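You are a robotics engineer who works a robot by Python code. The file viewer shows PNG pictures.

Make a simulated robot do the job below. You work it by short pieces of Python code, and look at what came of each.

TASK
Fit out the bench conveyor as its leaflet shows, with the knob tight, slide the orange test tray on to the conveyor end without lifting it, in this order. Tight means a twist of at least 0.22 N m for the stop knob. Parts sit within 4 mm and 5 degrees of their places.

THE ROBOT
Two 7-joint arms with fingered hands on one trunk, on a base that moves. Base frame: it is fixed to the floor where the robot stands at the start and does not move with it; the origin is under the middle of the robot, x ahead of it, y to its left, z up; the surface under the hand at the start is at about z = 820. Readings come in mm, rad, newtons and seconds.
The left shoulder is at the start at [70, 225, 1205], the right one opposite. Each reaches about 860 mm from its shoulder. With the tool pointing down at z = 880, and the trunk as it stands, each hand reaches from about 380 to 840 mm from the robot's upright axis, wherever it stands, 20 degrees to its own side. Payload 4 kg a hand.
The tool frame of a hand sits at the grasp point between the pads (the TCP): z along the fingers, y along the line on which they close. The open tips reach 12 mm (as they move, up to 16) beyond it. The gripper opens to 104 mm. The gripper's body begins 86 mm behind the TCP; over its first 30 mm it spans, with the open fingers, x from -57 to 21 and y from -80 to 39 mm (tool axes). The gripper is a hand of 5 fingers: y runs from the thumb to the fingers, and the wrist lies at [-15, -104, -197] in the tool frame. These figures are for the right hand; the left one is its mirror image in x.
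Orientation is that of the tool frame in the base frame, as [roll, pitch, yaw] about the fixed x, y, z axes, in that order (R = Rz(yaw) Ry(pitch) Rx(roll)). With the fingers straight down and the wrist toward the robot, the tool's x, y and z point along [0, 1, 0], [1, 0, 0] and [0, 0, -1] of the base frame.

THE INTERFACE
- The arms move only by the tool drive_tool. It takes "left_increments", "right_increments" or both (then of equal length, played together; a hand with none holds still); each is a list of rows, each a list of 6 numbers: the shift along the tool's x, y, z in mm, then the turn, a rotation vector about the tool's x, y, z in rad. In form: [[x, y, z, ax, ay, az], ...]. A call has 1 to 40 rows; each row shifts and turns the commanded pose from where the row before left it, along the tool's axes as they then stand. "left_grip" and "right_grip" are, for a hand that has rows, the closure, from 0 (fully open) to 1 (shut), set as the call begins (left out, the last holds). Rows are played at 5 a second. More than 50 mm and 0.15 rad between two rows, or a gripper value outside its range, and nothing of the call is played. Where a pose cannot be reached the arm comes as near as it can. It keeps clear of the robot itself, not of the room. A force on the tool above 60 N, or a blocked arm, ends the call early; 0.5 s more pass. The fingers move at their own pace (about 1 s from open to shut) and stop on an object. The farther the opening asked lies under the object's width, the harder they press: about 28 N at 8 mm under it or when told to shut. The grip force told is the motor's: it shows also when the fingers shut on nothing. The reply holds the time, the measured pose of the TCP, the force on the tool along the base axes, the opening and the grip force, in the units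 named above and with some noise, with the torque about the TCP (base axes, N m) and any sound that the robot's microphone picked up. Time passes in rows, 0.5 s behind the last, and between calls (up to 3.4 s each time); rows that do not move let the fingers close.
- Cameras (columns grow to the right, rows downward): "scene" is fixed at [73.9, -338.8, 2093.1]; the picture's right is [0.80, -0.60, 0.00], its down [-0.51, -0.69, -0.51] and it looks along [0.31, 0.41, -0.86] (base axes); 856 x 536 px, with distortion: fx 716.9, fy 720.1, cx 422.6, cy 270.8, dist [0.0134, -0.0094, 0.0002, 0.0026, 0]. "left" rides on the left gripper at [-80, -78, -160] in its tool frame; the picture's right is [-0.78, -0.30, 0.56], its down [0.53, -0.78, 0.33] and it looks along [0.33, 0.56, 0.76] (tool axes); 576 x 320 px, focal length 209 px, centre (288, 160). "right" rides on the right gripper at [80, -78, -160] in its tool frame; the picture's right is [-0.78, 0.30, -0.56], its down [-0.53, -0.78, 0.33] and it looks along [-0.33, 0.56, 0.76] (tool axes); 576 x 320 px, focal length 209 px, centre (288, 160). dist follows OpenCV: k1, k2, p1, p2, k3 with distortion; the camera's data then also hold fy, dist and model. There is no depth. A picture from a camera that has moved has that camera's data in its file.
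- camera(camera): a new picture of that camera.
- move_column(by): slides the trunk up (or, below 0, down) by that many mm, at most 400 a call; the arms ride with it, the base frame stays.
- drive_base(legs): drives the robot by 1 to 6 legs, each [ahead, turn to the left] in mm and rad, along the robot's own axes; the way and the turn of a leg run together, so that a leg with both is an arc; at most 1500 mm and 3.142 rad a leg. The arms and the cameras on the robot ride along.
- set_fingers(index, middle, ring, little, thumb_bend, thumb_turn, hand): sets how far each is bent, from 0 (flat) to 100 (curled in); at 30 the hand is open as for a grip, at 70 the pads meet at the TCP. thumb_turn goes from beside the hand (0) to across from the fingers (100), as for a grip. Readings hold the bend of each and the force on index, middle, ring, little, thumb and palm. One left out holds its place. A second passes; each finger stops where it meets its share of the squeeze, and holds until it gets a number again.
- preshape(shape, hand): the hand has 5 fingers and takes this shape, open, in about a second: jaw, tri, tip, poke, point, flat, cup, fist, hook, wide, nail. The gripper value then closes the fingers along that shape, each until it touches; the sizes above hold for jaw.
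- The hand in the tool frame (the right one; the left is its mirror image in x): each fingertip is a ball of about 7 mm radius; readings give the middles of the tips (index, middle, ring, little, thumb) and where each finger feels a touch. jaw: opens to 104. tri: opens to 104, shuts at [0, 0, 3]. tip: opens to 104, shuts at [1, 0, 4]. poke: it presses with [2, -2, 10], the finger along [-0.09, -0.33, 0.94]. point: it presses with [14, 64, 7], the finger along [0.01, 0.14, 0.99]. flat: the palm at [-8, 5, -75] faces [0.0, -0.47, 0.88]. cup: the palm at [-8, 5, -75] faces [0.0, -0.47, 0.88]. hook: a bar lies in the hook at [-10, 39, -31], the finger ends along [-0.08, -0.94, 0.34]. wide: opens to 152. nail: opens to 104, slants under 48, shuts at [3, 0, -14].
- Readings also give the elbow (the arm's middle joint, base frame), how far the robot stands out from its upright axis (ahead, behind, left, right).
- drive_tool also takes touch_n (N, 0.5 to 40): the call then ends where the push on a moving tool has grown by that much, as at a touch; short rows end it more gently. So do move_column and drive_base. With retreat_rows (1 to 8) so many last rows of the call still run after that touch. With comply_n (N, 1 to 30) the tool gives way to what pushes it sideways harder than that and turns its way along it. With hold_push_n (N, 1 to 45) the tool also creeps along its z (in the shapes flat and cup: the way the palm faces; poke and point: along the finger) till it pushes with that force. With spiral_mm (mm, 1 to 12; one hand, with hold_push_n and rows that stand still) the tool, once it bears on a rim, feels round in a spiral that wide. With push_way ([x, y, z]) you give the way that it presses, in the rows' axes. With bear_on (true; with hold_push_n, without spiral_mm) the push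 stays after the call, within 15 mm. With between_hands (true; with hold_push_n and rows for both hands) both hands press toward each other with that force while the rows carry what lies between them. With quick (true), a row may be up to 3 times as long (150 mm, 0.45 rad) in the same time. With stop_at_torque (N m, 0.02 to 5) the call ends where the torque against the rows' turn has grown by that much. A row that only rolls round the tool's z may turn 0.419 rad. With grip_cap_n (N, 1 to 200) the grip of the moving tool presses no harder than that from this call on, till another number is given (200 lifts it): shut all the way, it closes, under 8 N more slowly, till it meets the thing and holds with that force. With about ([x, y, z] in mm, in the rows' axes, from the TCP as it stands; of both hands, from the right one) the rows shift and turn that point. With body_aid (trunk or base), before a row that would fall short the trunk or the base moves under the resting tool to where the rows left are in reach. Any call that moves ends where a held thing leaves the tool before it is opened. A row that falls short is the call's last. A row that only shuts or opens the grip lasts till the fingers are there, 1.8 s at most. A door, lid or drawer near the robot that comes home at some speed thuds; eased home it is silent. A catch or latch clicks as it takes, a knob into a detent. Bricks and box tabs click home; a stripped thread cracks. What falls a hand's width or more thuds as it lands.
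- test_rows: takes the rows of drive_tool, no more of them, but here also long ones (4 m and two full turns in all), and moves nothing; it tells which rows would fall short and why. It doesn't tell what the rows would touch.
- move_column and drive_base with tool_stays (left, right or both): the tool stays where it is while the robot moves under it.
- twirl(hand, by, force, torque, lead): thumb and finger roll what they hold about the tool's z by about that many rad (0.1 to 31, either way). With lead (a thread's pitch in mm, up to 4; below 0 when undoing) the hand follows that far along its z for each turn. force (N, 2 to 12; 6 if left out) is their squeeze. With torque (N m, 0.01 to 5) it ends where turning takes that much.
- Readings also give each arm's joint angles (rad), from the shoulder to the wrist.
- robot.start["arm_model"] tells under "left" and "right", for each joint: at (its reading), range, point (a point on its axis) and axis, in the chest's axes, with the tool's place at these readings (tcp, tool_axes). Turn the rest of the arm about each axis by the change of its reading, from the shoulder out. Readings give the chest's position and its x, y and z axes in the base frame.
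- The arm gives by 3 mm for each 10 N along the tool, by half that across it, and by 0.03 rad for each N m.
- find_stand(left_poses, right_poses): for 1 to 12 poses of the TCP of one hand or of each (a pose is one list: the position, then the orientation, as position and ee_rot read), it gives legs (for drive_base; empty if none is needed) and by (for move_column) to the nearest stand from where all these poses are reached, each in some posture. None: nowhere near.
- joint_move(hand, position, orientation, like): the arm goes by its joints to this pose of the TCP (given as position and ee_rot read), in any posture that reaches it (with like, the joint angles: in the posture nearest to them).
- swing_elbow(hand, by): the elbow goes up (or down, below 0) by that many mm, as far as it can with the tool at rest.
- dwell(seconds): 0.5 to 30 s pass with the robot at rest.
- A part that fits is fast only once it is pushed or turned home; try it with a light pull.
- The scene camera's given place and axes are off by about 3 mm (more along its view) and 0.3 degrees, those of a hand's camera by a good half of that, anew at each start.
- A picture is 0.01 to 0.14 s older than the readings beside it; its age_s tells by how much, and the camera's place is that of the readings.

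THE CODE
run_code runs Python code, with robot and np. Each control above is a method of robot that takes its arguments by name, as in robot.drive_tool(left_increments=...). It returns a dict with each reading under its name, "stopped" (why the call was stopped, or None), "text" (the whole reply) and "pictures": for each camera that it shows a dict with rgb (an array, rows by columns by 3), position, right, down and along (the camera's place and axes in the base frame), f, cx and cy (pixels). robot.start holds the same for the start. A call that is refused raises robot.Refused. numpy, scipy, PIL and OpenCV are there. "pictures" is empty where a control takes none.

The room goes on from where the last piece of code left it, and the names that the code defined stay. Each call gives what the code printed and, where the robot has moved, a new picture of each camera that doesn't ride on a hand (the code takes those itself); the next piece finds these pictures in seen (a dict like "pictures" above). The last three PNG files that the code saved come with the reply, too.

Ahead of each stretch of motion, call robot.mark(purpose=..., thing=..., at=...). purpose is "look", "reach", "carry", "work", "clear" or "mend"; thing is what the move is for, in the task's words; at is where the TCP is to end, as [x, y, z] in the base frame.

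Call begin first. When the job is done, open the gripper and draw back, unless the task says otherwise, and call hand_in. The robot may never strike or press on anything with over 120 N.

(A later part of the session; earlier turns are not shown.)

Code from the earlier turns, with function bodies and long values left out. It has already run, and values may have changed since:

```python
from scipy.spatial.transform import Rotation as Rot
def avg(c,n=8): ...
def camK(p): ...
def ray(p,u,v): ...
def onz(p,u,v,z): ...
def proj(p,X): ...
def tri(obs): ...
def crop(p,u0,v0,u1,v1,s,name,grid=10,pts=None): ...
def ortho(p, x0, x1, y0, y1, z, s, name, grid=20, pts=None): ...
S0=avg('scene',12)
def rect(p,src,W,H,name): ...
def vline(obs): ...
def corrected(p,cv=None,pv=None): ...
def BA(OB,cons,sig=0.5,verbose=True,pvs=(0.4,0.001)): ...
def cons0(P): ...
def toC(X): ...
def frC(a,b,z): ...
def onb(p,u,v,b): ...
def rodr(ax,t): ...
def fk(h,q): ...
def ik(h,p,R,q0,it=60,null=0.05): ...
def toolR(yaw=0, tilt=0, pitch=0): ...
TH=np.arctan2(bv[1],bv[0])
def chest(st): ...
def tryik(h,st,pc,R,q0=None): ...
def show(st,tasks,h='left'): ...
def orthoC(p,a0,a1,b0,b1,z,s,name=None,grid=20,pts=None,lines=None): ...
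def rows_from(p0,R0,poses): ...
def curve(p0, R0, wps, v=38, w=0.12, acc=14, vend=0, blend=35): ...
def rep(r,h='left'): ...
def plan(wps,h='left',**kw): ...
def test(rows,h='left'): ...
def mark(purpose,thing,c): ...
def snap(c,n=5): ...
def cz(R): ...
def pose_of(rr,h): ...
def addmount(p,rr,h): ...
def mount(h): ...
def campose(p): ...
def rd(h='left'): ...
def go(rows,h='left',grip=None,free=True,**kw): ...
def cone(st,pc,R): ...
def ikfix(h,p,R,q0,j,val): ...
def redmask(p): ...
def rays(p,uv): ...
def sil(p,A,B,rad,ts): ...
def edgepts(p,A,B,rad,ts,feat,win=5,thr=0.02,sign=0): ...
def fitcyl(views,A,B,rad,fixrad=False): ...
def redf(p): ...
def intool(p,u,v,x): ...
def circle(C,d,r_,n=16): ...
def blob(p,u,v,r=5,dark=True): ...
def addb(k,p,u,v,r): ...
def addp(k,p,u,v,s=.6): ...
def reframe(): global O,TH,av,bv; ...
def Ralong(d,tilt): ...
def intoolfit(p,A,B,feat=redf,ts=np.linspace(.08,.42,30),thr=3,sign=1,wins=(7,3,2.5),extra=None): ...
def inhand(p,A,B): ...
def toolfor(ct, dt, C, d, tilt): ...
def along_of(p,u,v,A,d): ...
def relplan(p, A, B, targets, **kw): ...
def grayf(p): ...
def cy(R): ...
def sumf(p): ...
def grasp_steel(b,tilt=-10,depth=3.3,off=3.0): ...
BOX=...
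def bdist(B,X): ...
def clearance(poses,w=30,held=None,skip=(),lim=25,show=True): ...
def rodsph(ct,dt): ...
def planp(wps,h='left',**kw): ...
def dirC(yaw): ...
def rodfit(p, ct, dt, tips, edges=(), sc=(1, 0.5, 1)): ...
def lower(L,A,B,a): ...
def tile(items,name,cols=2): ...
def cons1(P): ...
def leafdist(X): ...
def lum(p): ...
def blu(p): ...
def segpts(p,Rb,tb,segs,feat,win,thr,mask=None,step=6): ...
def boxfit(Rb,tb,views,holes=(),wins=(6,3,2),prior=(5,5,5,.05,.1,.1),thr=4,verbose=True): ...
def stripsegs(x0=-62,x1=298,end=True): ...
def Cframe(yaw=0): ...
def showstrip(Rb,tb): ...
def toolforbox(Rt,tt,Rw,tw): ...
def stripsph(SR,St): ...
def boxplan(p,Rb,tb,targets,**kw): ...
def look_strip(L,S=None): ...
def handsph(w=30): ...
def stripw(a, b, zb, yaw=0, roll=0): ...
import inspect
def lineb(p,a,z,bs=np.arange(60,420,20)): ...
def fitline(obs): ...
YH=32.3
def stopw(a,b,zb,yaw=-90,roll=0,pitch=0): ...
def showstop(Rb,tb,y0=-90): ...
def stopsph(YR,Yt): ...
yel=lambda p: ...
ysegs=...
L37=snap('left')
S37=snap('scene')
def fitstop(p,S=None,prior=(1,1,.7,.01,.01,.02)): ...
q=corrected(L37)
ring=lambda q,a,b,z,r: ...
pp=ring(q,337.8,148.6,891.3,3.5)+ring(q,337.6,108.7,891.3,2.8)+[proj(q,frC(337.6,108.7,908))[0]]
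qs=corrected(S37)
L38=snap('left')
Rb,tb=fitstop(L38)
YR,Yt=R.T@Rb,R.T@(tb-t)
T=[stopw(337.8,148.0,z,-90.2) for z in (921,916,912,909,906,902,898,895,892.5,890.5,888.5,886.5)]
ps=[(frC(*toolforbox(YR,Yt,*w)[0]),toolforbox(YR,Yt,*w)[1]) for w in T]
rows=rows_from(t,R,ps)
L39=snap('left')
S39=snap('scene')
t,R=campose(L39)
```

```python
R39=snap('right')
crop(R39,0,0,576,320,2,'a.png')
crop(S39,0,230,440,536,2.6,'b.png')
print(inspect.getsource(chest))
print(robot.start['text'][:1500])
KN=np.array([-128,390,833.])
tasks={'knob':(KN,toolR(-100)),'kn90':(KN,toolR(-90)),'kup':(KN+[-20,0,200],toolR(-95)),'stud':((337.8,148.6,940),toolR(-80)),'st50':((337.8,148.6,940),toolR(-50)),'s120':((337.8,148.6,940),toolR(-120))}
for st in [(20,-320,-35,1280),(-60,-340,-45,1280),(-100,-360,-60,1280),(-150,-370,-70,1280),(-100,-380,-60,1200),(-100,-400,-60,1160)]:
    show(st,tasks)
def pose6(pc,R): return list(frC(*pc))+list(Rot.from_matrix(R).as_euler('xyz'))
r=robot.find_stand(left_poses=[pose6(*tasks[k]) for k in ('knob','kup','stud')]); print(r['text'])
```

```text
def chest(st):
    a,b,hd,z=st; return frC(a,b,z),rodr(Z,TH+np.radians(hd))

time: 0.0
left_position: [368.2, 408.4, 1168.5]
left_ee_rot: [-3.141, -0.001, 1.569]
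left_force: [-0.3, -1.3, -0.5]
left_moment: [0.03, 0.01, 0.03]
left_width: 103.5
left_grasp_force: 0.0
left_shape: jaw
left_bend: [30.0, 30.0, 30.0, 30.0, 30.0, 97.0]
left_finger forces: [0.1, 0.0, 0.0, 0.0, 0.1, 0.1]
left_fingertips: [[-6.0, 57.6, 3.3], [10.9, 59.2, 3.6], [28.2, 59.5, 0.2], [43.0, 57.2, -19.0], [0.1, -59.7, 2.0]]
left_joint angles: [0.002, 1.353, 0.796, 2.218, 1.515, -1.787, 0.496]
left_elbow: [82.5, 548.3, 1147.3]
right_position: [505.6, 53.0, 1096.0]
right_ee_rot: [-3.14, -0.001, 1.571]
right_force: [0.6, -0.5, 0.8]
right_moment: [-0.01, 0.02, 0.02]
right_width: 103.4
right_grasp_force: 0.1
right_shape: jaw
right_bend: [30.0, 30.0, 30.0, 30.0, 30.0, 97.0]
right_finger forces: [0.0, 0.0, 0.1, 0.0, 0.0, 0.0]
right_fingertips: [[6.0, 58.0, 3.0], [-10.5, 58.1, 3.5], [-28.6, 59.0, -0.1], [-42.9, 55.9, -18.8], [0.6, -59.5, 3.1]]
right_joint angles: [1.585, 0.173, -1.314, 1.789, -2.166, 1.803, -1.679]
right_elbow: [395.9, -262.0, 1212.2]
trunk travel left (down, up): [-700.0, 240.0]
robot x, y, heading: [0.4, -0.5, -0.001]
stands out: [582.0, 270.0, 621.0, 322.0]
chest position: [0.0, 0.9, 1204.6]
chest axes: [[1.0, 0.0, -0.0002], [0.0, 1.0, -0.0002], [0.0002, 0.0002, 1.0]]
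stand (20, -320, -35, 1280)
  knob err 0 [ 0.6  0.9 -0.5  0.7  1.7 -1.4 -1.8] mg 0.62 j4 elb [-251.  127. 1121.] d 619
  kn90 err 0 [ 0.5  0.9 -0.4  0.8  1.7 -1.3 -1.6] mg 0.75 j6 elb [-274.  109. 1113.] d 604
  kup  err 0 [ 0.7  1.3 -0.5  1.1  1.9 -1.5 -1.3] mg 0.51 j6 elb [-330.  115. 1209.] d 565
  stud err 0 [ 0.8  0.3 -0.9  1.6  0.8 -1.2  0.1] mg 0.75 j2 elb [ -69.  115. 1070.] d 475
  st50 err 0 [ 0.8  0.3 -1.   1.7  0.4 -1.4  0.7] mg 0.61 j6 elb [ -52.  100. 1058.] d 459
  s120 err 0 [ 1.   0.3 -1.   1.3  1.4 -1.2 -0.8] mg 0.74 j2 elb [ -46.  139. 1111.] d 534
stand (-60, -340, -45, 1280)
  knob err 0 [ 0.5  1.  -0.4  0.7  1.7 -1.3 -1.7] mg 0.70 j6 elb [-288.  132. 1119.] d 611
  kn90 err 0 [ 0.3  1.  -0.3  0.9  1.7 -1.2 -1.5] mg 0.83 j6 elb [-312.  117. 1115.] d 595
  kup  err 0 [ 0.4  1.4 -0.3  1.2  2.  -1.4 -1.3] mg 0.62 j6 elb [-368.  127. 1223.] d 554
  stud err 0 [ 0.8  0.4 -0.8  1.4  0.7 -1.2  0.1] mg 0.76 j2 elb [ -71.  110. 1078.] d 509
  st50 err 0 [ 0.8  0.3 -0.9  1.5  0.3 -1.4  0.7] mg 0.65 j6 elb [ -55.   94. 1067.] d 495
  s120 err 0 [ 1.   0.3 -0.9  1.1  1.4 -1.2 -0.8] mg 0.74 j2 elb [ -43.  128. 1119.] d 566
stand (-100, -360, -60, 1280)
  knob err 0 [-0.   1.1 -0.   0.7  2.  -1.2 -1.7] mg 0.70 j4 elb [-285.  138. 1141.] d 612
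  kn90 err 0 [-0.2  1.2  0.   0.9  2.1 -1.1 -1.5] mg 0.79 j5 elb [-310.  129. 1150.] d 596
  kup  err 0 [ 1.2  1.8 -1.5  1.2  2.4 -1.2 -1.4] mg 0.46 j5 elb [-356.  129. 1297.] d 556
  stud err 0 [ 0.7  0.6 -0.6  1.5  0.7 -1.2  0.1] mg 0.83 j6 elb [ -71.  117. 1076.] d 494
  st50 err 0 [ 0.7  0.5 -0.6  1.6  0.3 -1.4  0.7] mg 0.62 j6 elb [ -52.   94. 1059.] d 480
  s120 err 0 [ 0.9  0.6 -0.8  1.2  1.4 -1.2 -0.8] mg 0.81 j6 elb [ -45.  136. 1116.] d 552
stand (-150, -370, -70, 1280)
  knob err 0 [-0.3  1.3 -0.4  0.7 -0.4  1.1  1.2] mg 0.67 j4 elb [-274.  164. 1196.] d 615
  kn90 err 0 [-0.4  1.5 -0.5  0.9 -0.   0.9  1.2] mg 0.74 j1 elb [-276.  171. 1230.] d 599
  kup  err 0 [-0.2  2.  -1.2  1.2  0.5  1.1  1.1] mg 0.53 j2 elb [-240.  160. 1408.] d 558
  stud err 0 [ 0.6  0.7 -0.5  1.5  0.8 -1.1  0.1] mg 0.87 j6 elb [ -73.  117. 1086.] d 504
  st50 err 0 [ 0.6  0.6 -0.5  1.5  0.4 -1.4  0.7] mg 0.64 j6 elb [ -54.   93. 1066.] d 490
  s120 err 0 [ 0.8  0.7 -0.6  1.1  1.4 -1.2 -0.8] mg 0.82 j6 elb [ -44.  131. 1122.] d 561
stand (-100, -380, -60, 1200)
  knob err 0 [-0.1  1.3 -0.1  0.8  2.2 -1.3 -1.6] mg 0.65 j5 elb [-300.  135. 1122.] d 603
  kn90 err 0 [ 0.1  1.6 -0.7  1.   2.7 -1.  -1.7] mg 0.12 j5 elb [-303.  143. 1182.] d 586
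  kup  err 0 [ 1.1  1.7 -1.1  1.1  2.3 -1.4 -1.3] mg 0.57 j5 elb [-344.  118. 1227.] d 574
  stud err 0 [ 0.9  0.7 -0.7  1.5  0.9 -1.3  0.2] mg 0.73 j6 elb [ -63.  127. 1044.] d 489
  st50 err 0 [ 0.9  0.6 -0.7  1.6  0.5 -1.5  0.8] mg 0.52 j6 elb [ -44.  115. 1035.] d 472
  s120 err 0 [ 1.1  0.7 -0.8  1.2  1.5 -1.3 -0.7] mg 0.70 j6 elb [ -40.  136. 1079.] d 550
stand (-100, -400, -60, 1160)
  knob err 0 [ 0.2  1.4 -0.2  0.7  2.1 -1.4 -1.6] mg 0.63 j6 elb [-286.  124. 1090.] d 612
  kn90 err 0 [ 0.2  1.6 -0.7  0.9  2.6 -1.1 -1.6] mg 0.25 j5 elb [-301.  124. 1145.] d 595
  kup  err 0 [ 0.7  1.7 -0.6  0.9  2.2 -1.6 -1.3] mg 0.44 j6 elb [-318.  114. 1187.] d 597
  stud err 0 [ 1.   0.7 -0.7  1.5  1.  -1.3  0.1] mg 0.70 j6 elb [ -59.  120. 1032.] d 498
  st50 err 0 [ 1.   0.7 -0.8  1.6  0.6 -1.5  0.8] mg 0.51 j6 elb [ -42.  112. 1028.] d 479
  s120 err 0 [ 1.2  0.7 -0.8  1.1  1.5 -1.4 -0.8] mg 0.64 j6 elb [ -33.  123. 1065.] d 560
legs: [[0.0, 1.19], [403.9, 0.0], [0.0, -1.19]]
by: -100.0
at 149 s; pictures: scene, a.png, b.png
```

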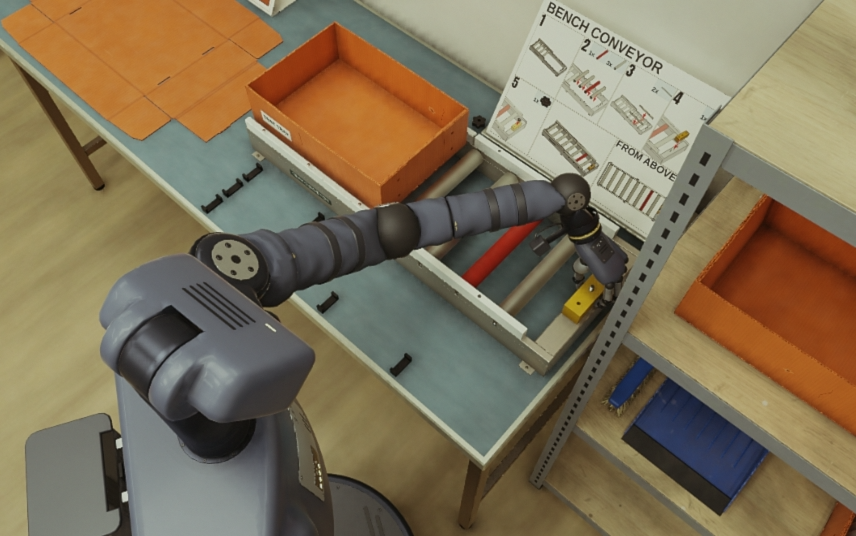

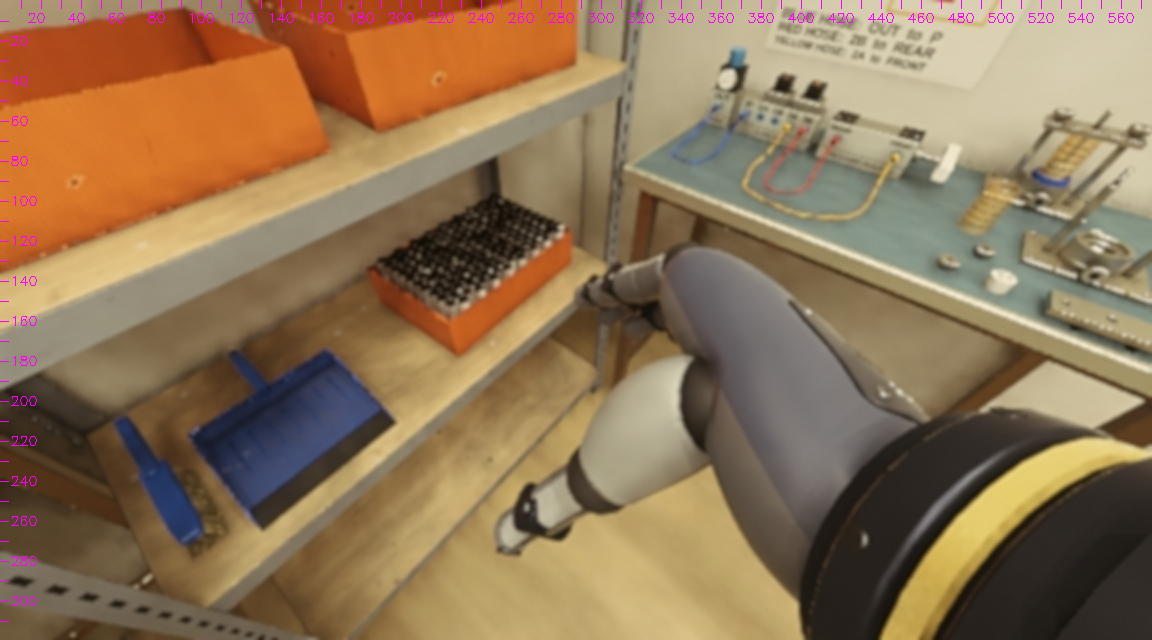

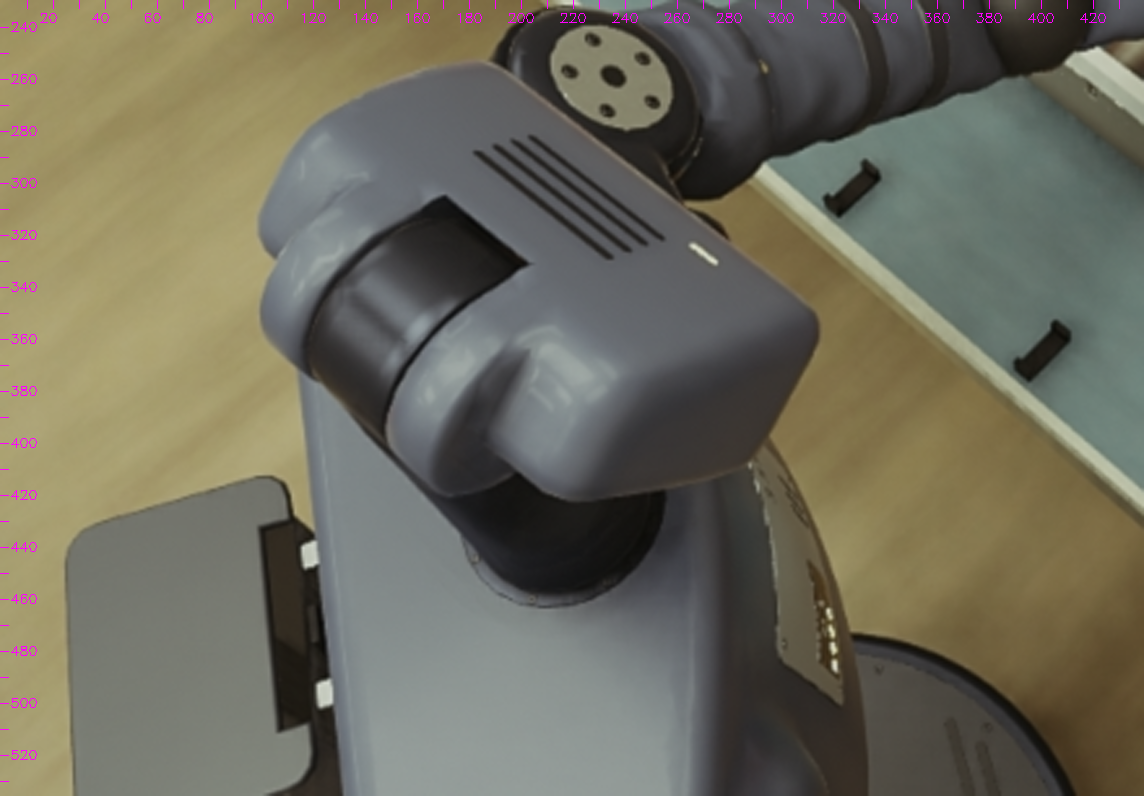

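```python
BOX.pop('stop0'); BOX['stop']=(319.5,356,88,208,890,923.5)
mark('clear','yellow stop',[315,-40,1035])
r=go([[0]*6],grip=0.52,free=False); print(r['left_fingertips'])
L40=snap('left')
r=robot.move_column(by=100); rep(r,'left'); print(r['chest position'] if 'chest position' in r else [k for k in r])
L41=snap('left'); S41=snap('scene')
rows,ps=planp([((318,100,1022),toolR(-85)),((310,-40,1035),toolR(-62))],v=44,w=.12,acc=16)
test(rows); clearance(ps,w=50,lim=25)
crop(L41,200,80,440,290,5,'a.png')
```

```text
t 150.1 stop None | C [339.2 149.1 909.6] F [ 0.1 -0.4  0.3] M [-0.   -0.01 -0.02] w 49.2 gf 0.1 ff [0.0, 0.1, 0.0, 0.1, 0.0, 0.0] elb [  61.  -95. 1116.] q [0.951, 0.394, -0.583, 0.798, 1.236, -1.239, -1.04]
    ["left joints allow a turn about the tool's z of: [0.349, -2.618]"]
[[-8.6, 31.7, 3.6], [9.5, 31.7, 4.0], [24.8, -7.4, -56.8], [37.3, -8.2, -62.7], [0.3, -32.8, 3.2]]
t 151.9 stop None | C [ 339.3  149.3 1008.5] F [-0.2 -0.4 -0.3] M [-0.01 -0.01 -0.01] w 49.2 gf 0.1 ff [0.0, 0.1, 0.0, 0.0, 0.0, 0.0] elb [  65.  -94. 1214.] q [0.953, 0.393, -0.586, 0.794, 1.239, -1.237, -1.042]
[0.1, -1.6, 1380.2]
8 rows: every row is in reach
left fingertips at the last pose, as now bent (base frame): [[539.0, -43.0, 1032.0], [552.0, -32.0, 1032.0], [540.0, 9.0, 1092.0], [548.0, 16.0, 1098.0], [504.0, 13.0, 1033.0]]
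   ('hand', 'shelf') (np.float64(14.3), 0, [10.0, 54.0, -35.0])
at 152 s; pictures: scene, a.png
```

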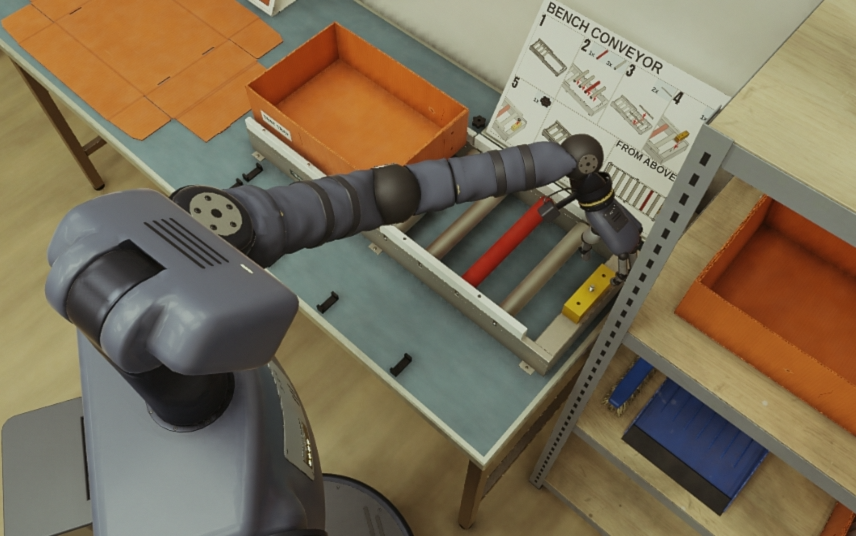

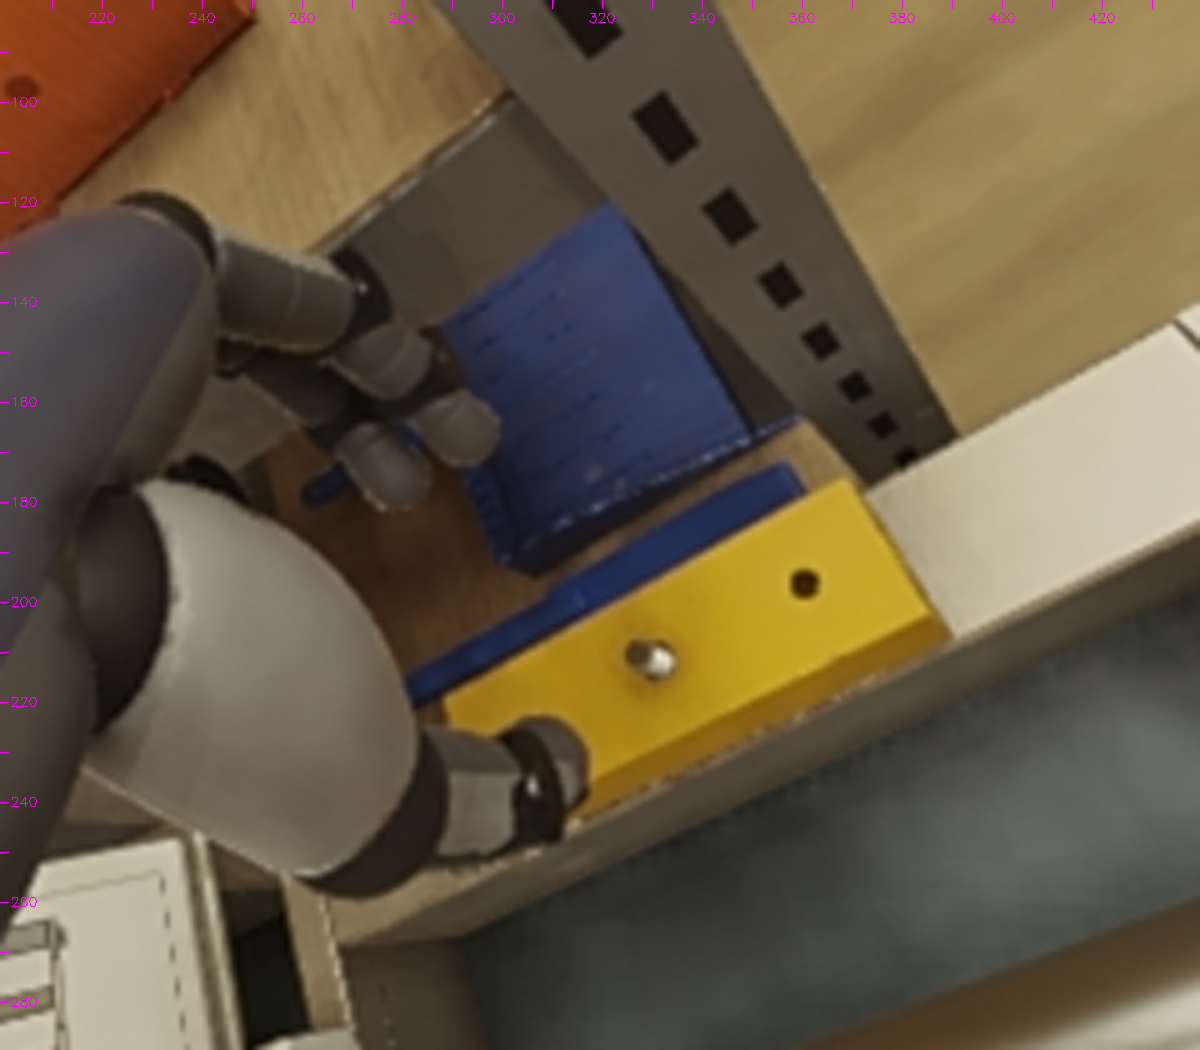

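```python
r=go(rows)
L42=snap('left')
def stand(r):
    c=toC(np.array(r['chest position'])); x=r['chest axes'][0]; return c,np.degrees(np.arctan2(x[1],x[0])-TH)
c,h=stand(r); print(c.round(),h, r['stands out'])
tgt=np.array([-20,-312.]); hf=-35
dirv=lambda h:np.array([-np.sin(np.radians(h)),np.cos(np.radians(h))])
hr=-92
Lr,Lf=np.linalg.solve(np.c_[-dirv(hr),dirv(hf)],tgt-c[:2]); print(Lr,Lf,c[:2]-Lr*dirv(hr))
legs=[[0,np.radians(hr-h)],[-Lr,0],[0,np.radians(hf-hr)]]
mark('reach','stop knob',[-128,390,835])
r=robot.drive_base(legs=[[float(a),float(b)] for a,b in legs]); rep(r,'left'); print(stand(r),r['stands out'])
L43=snap('left'); R43=snap('right'); S43=snap('scene')
crop(L43,0,0,576,320,2,'a.png'); crop(R43,0,0,576,320,2,'b.png')
```

```text
t 153.8 stop None | C [ 307.7  -39.9 1037. ] F [0.2 0.1 0.3] M [-0.   -0.01 -0.01] w 49.2 gf 0.1 ff [0.1, 0.0, 0.1, 0.0, 0.1, 0.0] elb [ -67. -182. 1139.] q [0.405, 0.641, -0.557, 2.005, 0.681, -1.295, 0.183]
    ["left joints allow a turn about the tool's z of: [3.491, -1.571]"]
[ 194. -553. 1380.] -30.075037433483402 [566.0, 270.0, 492.0, 603.0]
374.40429183187797 278.4091165231089 [-179.6889089  -540.05939695]
t 161.5 stop None | C [ -18.5  -40.9 1035.7] F [0.1 0.8 0.3] M [ 0.01 -0.01 -0.01] w 49.2 gf 0.0 ff [0.1, 0.1, 0.1, 0.1, 0.1, 0.1] elb [-408. -145. 1139.] q [0.408, 0.639, -0.559, 2.002, 0.682, -1.295, 0.182]
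(array([-181.6712501 , -541.37088907, 1380.9       ]), np.float64(-35.33830502106664)) [566.0, 270.0, 491.0, 604.0]
at 162 s; pictures: scene, a.png, b.png
```

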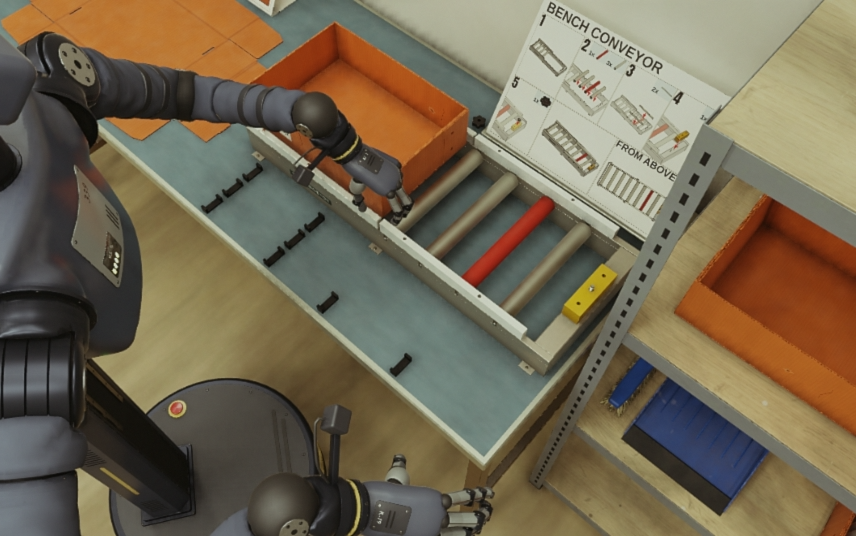

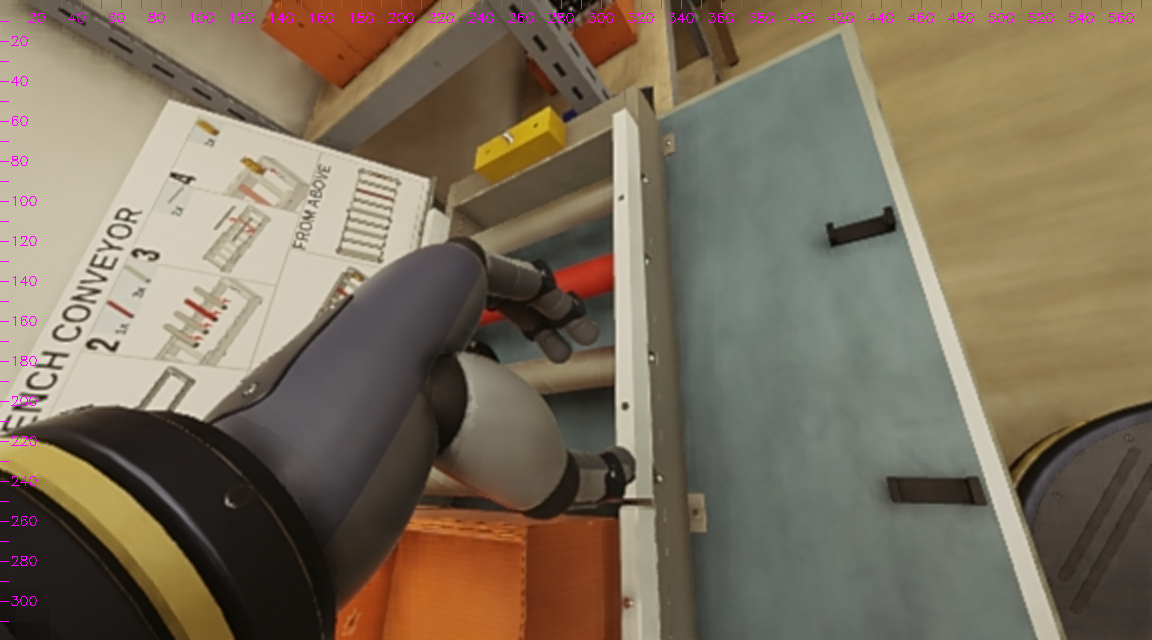

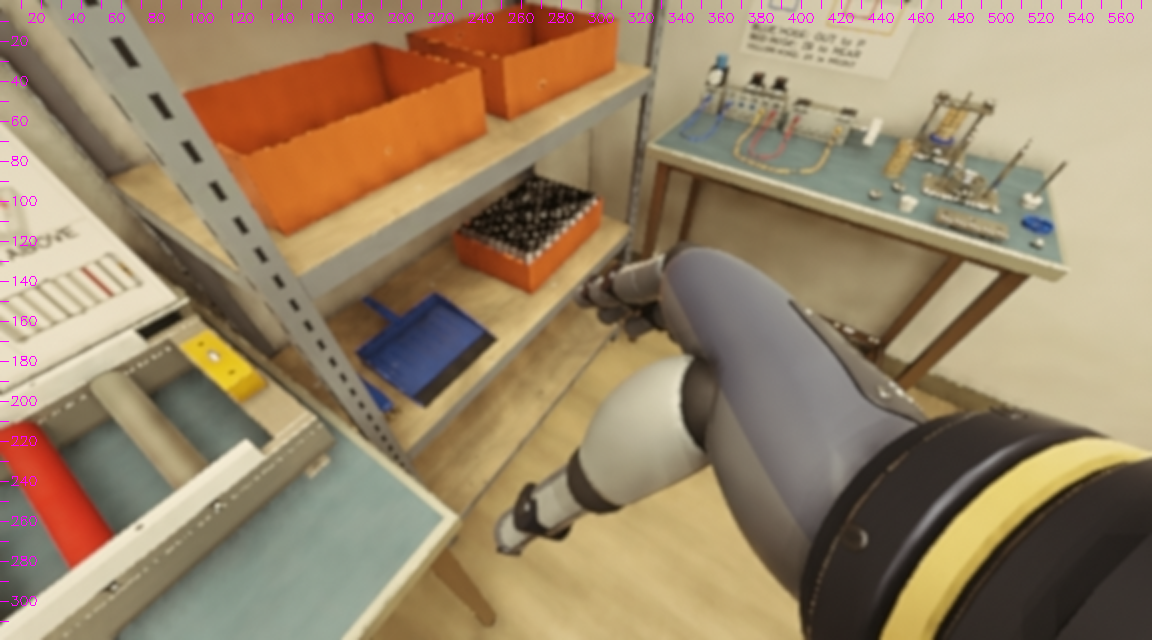

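```python
c,h=stand(r); qs=corrected(S43)
def robf(X):
    d=toC(X)[:2]-c[:2]; f=dirv(h); return np.round([d@f,d@np.array([-f[1],f[0]])])
for z in (180,220,260):
    print(z,[robf(onz(qs,u,v,z)).tolist() for u,v in [(191,445),(195,514),(143,524),(228,379),(110,505),(316,450)]])
D=278*dirv(h)
for nm,X in dict(rcam=R43['position'],rtcp=r['right_position'],relb=r['right_elbow'],lelb=r['left_elbow'],ltcp=r['left_position']).items():
    print(nm,toC(np.array(X)).round(),(toC(np.array(X))+np.r_[D,0]).round())
crop(S43,0,200,420,536,2.6,'a.png')
```

```text
180 [[-70.0, 116.0], [-70.0, -69.0], [-202.0, -64.0], [44.0, 285.0], [-285.0, 2.0], [259.0, 28.0]]
220 [[-60.0, 101.0], [-60.0, -80.0], [-189.0, -76.0], [52.0, 266.0], [-270.0, -10.0], [262.0, 15.0]]
260 [[-50.0, 86.0], [-50.0, -91.0], [-176.0, -87.0], [59.0, 248.0], [-255.0, -22.0], [265.0, 2.0]]
rcam [ 317. -419. 1363.] [ 477. -192. 1363.]
rtcp [ 403. -359. 1198.] [ 564. -132. 1198.]
relb [ 269. -811. 1245.] [ 430. -584. 1245.]
lelb [-408. -145. 1139.] [-247.   81. 1139.]
ltcp [ -18.  -41. 1036.] [ 142.  186. 1036.]
at 162 s; pictures: a.png
```

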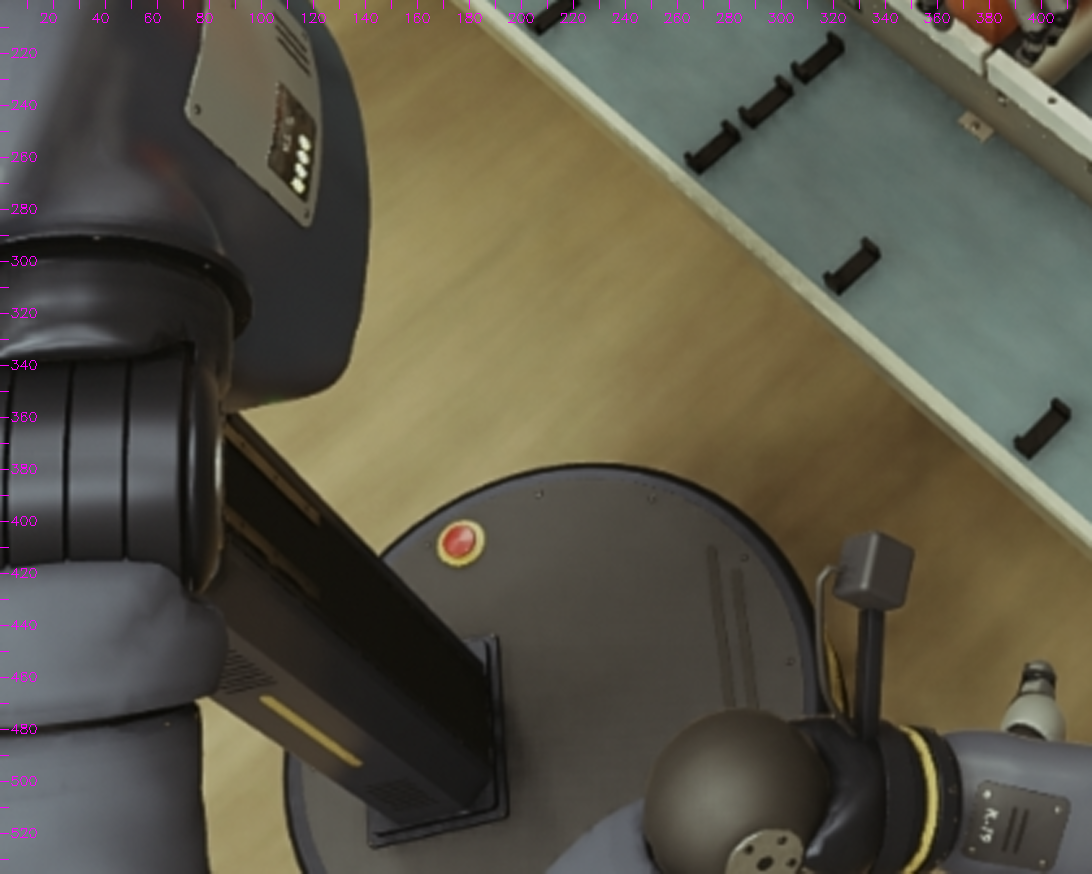

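```python
for z in (950,1000,1050,1100,1150): print(z,robf(onz(qs,132,343,z)),robf(onz(qs,90,357,z)))
r=robot.drive_base(legs=[[295.,0.]]); rep(r,'left'); print(stand(r),r['stands out'])
L44=snap('left'); R44=snap('right'); S44=snap('scene')
crop(L44,0,0,576,320,2,'a.png')
```

```text
950 [34. 36.] [-37.  24.]
1000 [51.  8.] [-17.  -2.]
1050 [ 67. -19.] [  2. -29.]
1100 [ 84. -47.] [ 22. -56.]
1150 [101. -74.] [ 42. -83.]
t 163.7 stop None | C [ 147.6  194.8 1036.5] F [-0.7 -0.5 -0.3] M [ 0.02 -0.    0.  ] w 49.2 gf 0.1 ff [0.0, 0.0, 0.0, 0.0, 0.1, 0.0] elb [-239.   93. 1138.] q [0.408, 0.639, -0.559, 2.002, 0.682, -1.295, 0.182]
(array([ -14.14693129, -305.56833903, 1380.8       ]), np.float64(-35.23301079403465)) [564.0, 270.0, 492.0, 604.0]
at 164 s; pictures: scene, a.png
```

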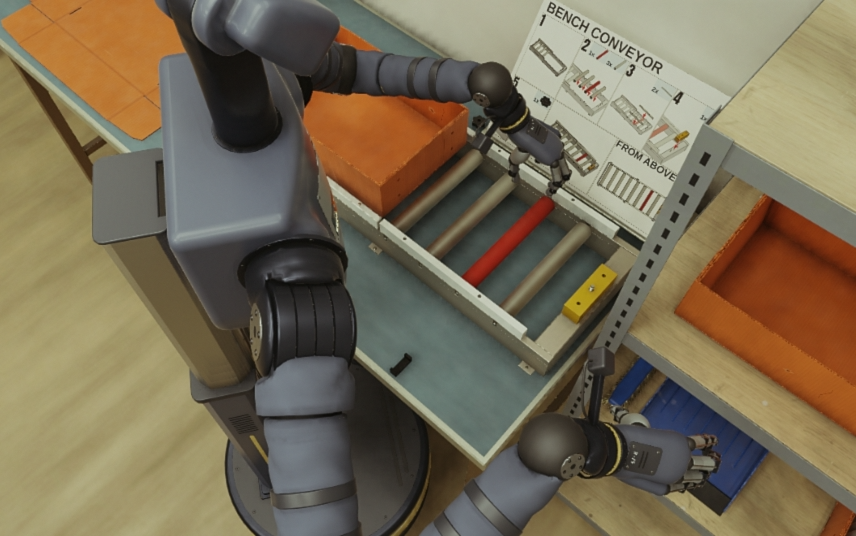

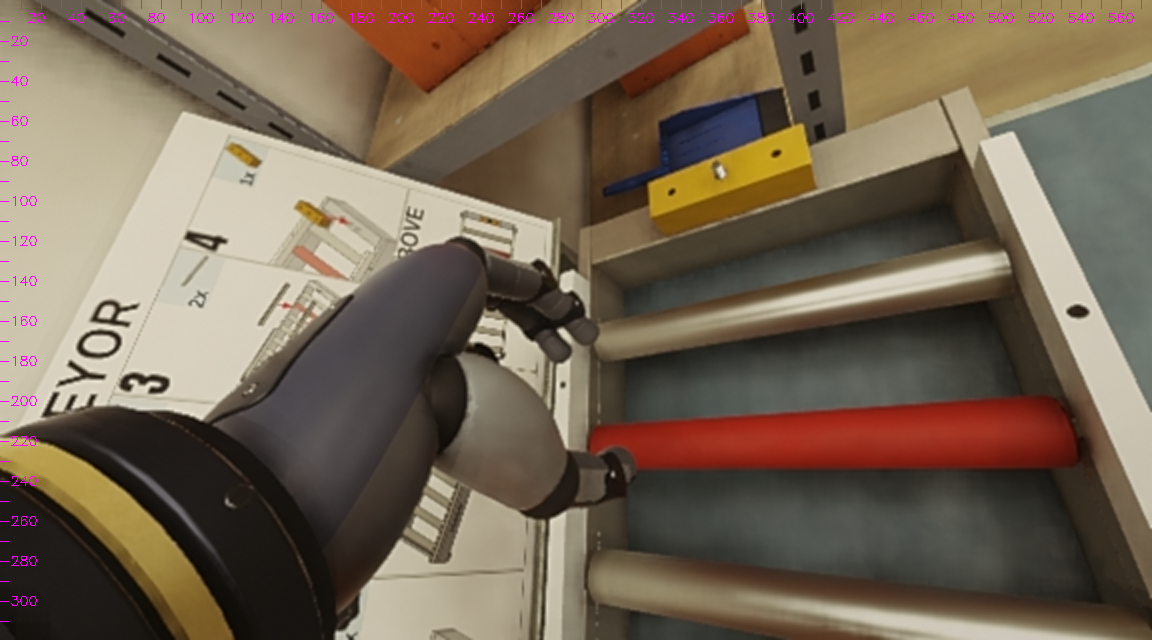

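```python
q=corrected(L44)
K={'h-':(337.7,108.3,923.3),'h+':(337.8,188.3,923.3),'stud':(337.8,148.4,934.5),'n2':(189.5,0,918.3),'f2':(189.6,295.9,918.3)}
for k,X in K.items():
    uv=proj(q,frC(*X))[0]; b_=blob(L44,*uv,5 if k=='n2' else 3,True)[:2] if k!='stud' else uv; print(k,uv.round(1),np.round(b_,1),toC(onz(q,*b_,X[2])).round(1))
q=corrected(L41)
for uv in [(360.5,196.3)]: print(toC(onz(q,*blob(L41,*uv,4,True)[:2],923.3)).round(1))
print(toC(tri([(corrected(L41),327.3,210.7),(corrected(L40),277.3,191.5)])[0]))
crop(L40,260,175,310,215,20,'a.png')
crop(S0,455,100,505,140,20,'b.png')
```

```text
h- [387.6  76.9] [387.7  76.3] [338.8 108.1 923.3]
h+ [335.5  96.4] [335.4  95.6] [339.6 188.3 923.3]
stud [357.5  82.9] [357.5  82.9] [337.8 148.4 934.5]
n2 [539.9 156.9] [538.6 155.4] [1.911e+02 3.000e-01 9.183e+02]
f2 [281.1 192.4] [281. 192.] [190.4 296.2 918.3]
[336.  107.9 923.3]
[334.98756479 145.97240434 939.10655492]
at 164 s; pictures: a.png, b.png
```

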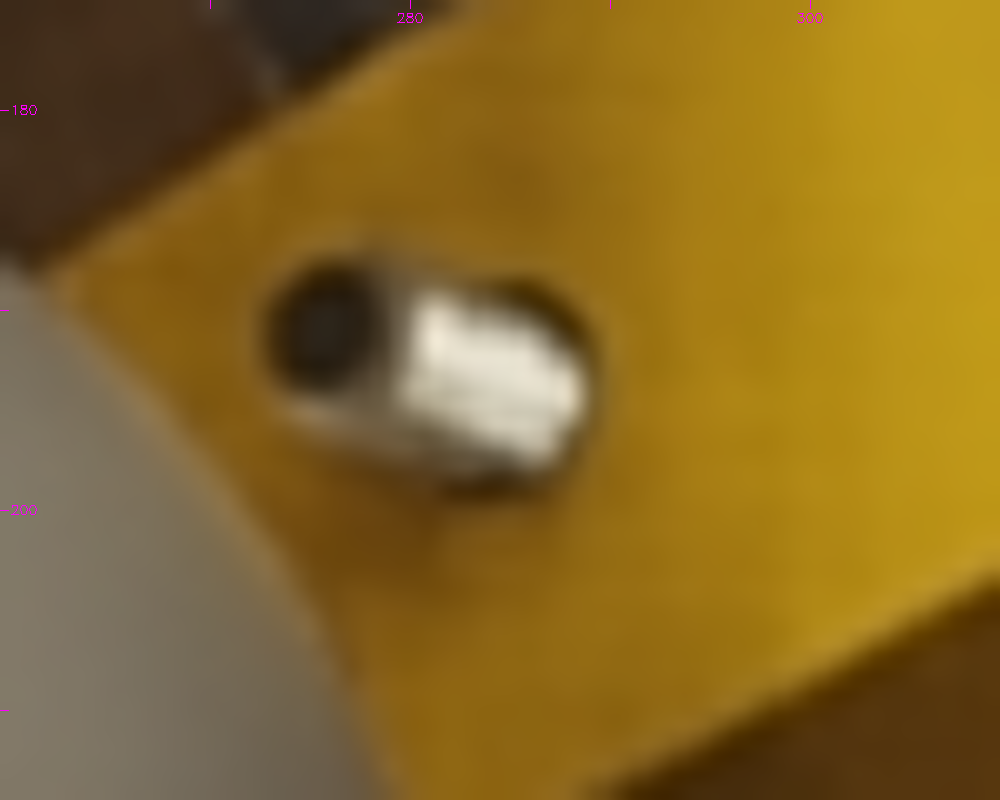

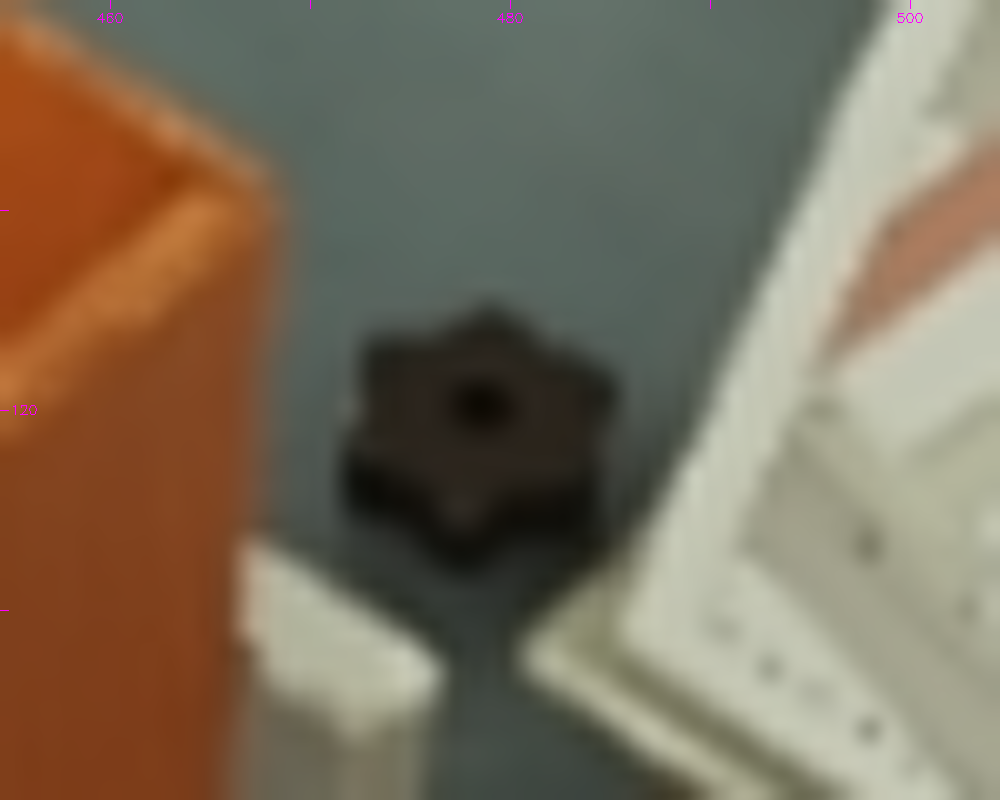

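```python
qs=corrected(S0)
print('leaf corner',toC(onz(qs,485.5,131.5,917)).round(),'ledge',toC(onz(qs,480.5,132.5,911)).round(),'strip end',toC(onz(qs,476.5,133,922)).round(),'tray corner',toC(onz(qs,468,109,1001)).round())
for z in (831,836,841,846): print(z,toC(onz(qs,478.4,120.3,z)).round(1))
lob=[(479,114.6),(485.6,118.5),(484.5,124.3),(477.5,126),(471.6,122.5),(472.7,116.7)]
cc=toC(onz(qs,478.4,120.3,838))
for uv in lob:
    d=toC(onz(qs,*uv,838))-cc; print(np.hypot(*d[:2]).round(1),np.degrees(np.arctan2(d[1],d[0])).round())
st=(-14,-305.6,-35.2,1380)
tasks={'w1':((-60,262,1040),toolR(-85)),'w2':((-150,345,1035),toolR(-100)),'w3':((-142,390,985),toolR(-100)),'kn':((-128,390,835),toolR(-100)),'kn930':((-128,390,935),toolR(-100))}
show(st,tasks); show(st[:3]+(1280,),tasks)
for yw in (-80,-90,-100,-110):
    print(yw); clearance([(frC(-128,390,836),toolR(yw))],w=48,lim=40)
```

```text
leaf corner [-56. 318. 917.] ledge [-65. 313. 911.] strip end [-65. 299. 922.] tray corner [ -78.  279. 1001.]
831 [-133.1  396.9  831. ]
836 [-130.4  393.2  836. ]
841 [-127.8  389.4  841. ]
846 [-125.1  385.7  846. ]
17.6 125.0
17.8 60.0
18.3 0.0
17.5 -57.0
17.3 -115.0
16.9 -179.0
stand (-14, -305.6, -35.2, 1380)
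  w1   err 0 [-0.   1.3 -0.2  1.9  1.6 -0.9 -0.7] mg 0.64 j4 elb [-406.   79. 1290.] d 412
  w2   err 0 [ 0.3  1.2 -0.3  1.3  1.9 -1.3 -1.4] mg 0.71 j6 elb [-381.   99. 1271.] d 527
  w3   err 0 [ 0.5  1.  -0.5  1.   1.8 -1.4 -1.5] mg 0.65 j6 elb [-324.  129. 1238.] d 583
  kn   err 13 [ 0.8  0.6 -0.4  0.2  1.6 -1.3 -2.1] mg 0.13 j4 elb [-197.  155. 1199.] d 641
  kn930 err 0 [ 0.6  0.9 -0.5  0.8  1.7 -1.3 -1.6] mg 0.69 j6 elb [-296.  131. 1214.] d 600
stand (-14, -305.6, -35.2, 1280)
  w1   err 0 [-0.1  1.4  0.   2.   1.7 -1.1 -0.6] mg 0.55 j4 elb [-414.   82. 1226.] d 389
  w2   err 0 [ 0.4  1.4 -0.3  1.4  2.  -1.4 -1.2] mg 0.61 j6 elb [-395.  103. 1219.] d 508
  w3   err 0 [ 0.6  1.2 -0.5  1.2  1.9 -1.4 -1.4] mg 0.57 j6 elb [-350.  132. 1184.] d 557
  kn   err 0 [ 0.6  0.9 -0.5  0.8  1.7 -1.3 -1.6] mg 0.69 j6 elb [-296.  131. 1114.] d 600
  kn930 err 0 [ 0.6  1.1 -0.5  1.1  1.8 -1.4 -1.4] mg 0.63 j6 elb [-335.  132. 1159.] d 566
-80
   ('hand', 'tray') (np.float64(-8.3), 0, [-80.0, -78.0, -160.0])
   ('hand', 'table') (np.float64(4.5), 0, [-6.0, 31.0, 4.0])
   ('hand', 'leaf') (np.float64(39.9), 0, [-13.0, 27.0, -78.0])
-90
   ('hand', 'tray') (np.float64(4.0), 0, [-80.0, -78.0, -160.0])
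   ('hand', 'table') (np.float64(4.5), 0, [-6.0, 31.0, 4.0])
   ('hand', 'leaf') (np.float64(36.7), 0, [-10.0, 39.0, -57.0])
-100
   ('hand', 'tray') (np.float64(18.8), 0, [-80.0, -78.0, -160.0])
   ('hand', 'table') (np.float64(4.5), 0, [-6.0, 31.0, 4.0])
   ('hand', 'wall') (np.float64(34.2), 0, [15.0, -104.0, -197.0])
   ('hand', 'leaf') (np.float64(32.4), 0, [-10.0, 39.0, -57.0])
-110
   ('hand', 'tray') (np.float64(35.5), 0, [-80.0, -78.0, -160.0])
   ('hand', 'table') (np.float64(4.5), 0, [-6.0, 31.0, 4.0])
   ('hand', 'wall') (np.float64(17.3), 0, [15.0, -104.0, -197.0])
   ('hand', 'leaf') (np.float64(29.9), 0, [-10.0, 39.0, -57.0])
at 164 s; pictures: none, as the robot has not moved
```

```python
r=robot.preshape(shape='tip',hand='left'); rep(r,'left'); print(r['left_bend'],r['left_fingertips'])
Rk=toolR(-108)
rows,ps=planp([((55,290,1025),toolR(-78)),((-110,312,1022),toolR(-97)),((-152,375,1012),Rk),((-145,388,975),Rk)],v=42,w=.1,acc=14)
print(len(rows)); test(rows); clearance(ps,w=60,lim=40)
```

```text
t 164.6 stop None | C [ 148.2  196.4 1036.2] F [-0.2  0.1 -0.1] M [ 0.01 -0.01 -0.01] w 102.5 gf 0.0 ff [0.0, 0.0, 0.1, 0.1, 0.0, 0.0] elb [-239.   93. 1138.] q [0.408, 0.639, -0.559, 2.002, 0.682, -1.295, 0.182]
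[30.0, 92.0, 95.0, 96.0, 31.0, 100.0] [[-0.6, 57.5, 2.5], [9.3, -3.5, -45.5], [24.7, -6.5, -55.5], [36.1, -8.5, -61.9], [-0.1, -58.8, 2.4]]
13
13 rows: every row is in reach
left fingertips at the last pose, as now bent (base frame): [[848.0, 458.0, 972.0], [866.0, 519.0, 1019.0], [882.0, 520.0, 1030.0], [893.0, 520.0, 1036.0], [863.0, 574.0, 972.0]]
   ('hand', 'tray') (np.float64(23.0), 6, [0.0, -37.0, 3.0])
   ('hand', 'leaf') (np.float64(15.6), 12, [28.0, 55.0, -37.0])
   ('hand', 'wall') (np.float64(22.6), 12, [15.0, -104.0, -197.0])
at 165 s; pictures: scene
```

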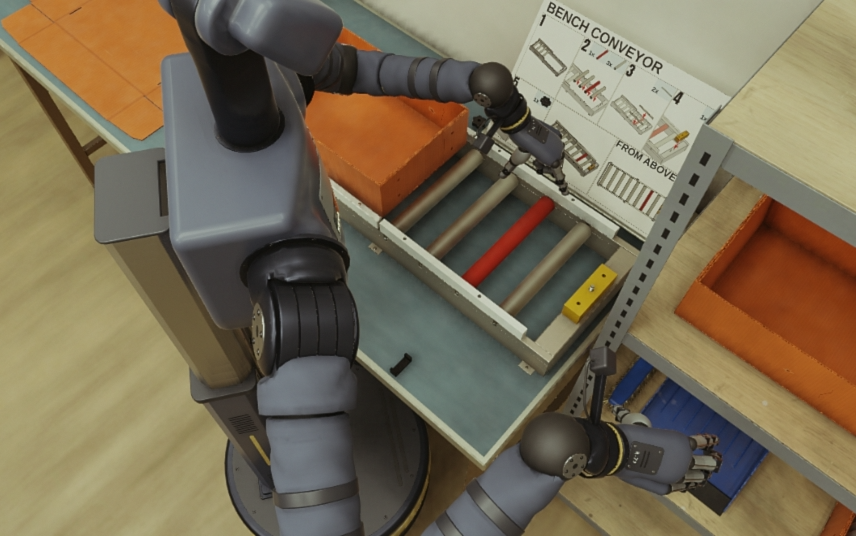

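```python
handsph_jaw=handsph
def handsph(w=30):
    h=w/2+7
    S=[(0,h,4,6.5),(-3,h+9,-7,8),(-7,h*.75+22,-35,9),(-10,h*.4+25,-57,10),(-13,27,-78,13)]
    for x,xm,dz in [(9,8,0),(25,28,-6),(38,47,-12)]:
        S+=[(x,-4,-46+dz,7.5),(x,8,-33+dz,9),((x+xm)/2,30,-42+dz,10),((x+xm)/2,32,-60+dz*.5,11),(xm,27,-78,13)]
    S+=[(0,-h,3,6.5),(0,-h-6,-5,8.5),(0,-h*.9-12,-22,10),(0,-h*.75-22,-42,13),(2,-h*.4-30,-68,20),(8,-45,-95,28),(0,-5,-98,24),(32,-5,-98,24),(15,-35,-118,32),(15,-60,-140,38),(15,-80,-165,42),(15,-104,-197,44),(-80,-78,-160,26),(-45,-85,-170,15)]
    return np.array(S,float)
Rk=toolR(-106)
rows,ps=planp([((55,290,1025),toolR(-78)),((-110,312,1022),toolR(-97)),((-150,375,1012),Rk),((-143,386,980),Rk)],v=42,w=.1,acc=14)
test(rows); clearance(ps,w=52,lim=40)
mark('reach','stop knob',[-128,390,835])
r=go(rows,grip=0.5); print(r['left_fingertips'])
L45=snap('left'); S45=snap('scene')
crop(L45,0,0,576,320,2,'a.png')
```

```text
13 rows: every row is in reach
left fingertips at the last pose, as now bent (base frame): [[849.0, 456.0, 978.0], [864.0, 517.0, 1025.0], [880.0, 519.0, 1036.0], [891.0, 519.0, 1042.0], [859.0, 572.0, 978.0]]
   ('hand', 'tray') (np.float64(23.6), 6, [0.0, -33.0, 3.0])
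   ('hand', 'leaf') (np.float64(29.6), 12, [42.0, 32.0, -66.0])
   ('hand', 'wall') (np.float64(29.9), 12, [15.0, -104.0, -197.0])
t 167.7 stop None | C [-142.8  387.   977.9] F [ 0.1 -0.7  0.4] M [ 0.02 -0.01  0.03] w 51.4 gf 0.1 ff [0.1, 0.0, 0.0, 0.0, 0.0, 0.1] elb [-306.  128. 1223.] q [0.525, 0.956, -0.346, 0.937, 1.646, -1.487, -1.632]
    ["left joints allow a turn about the tool's z of: [1.222, -3.316]"]
[[0.0, 33.1, 4.3], [9.4, -3.3, -47.5], [24.9, -7.1, -55.5], [36.3, -9.5, -61.9], [0.1, -33.6, 2.5]]
at 168 s; pictures: scene, a.png
```

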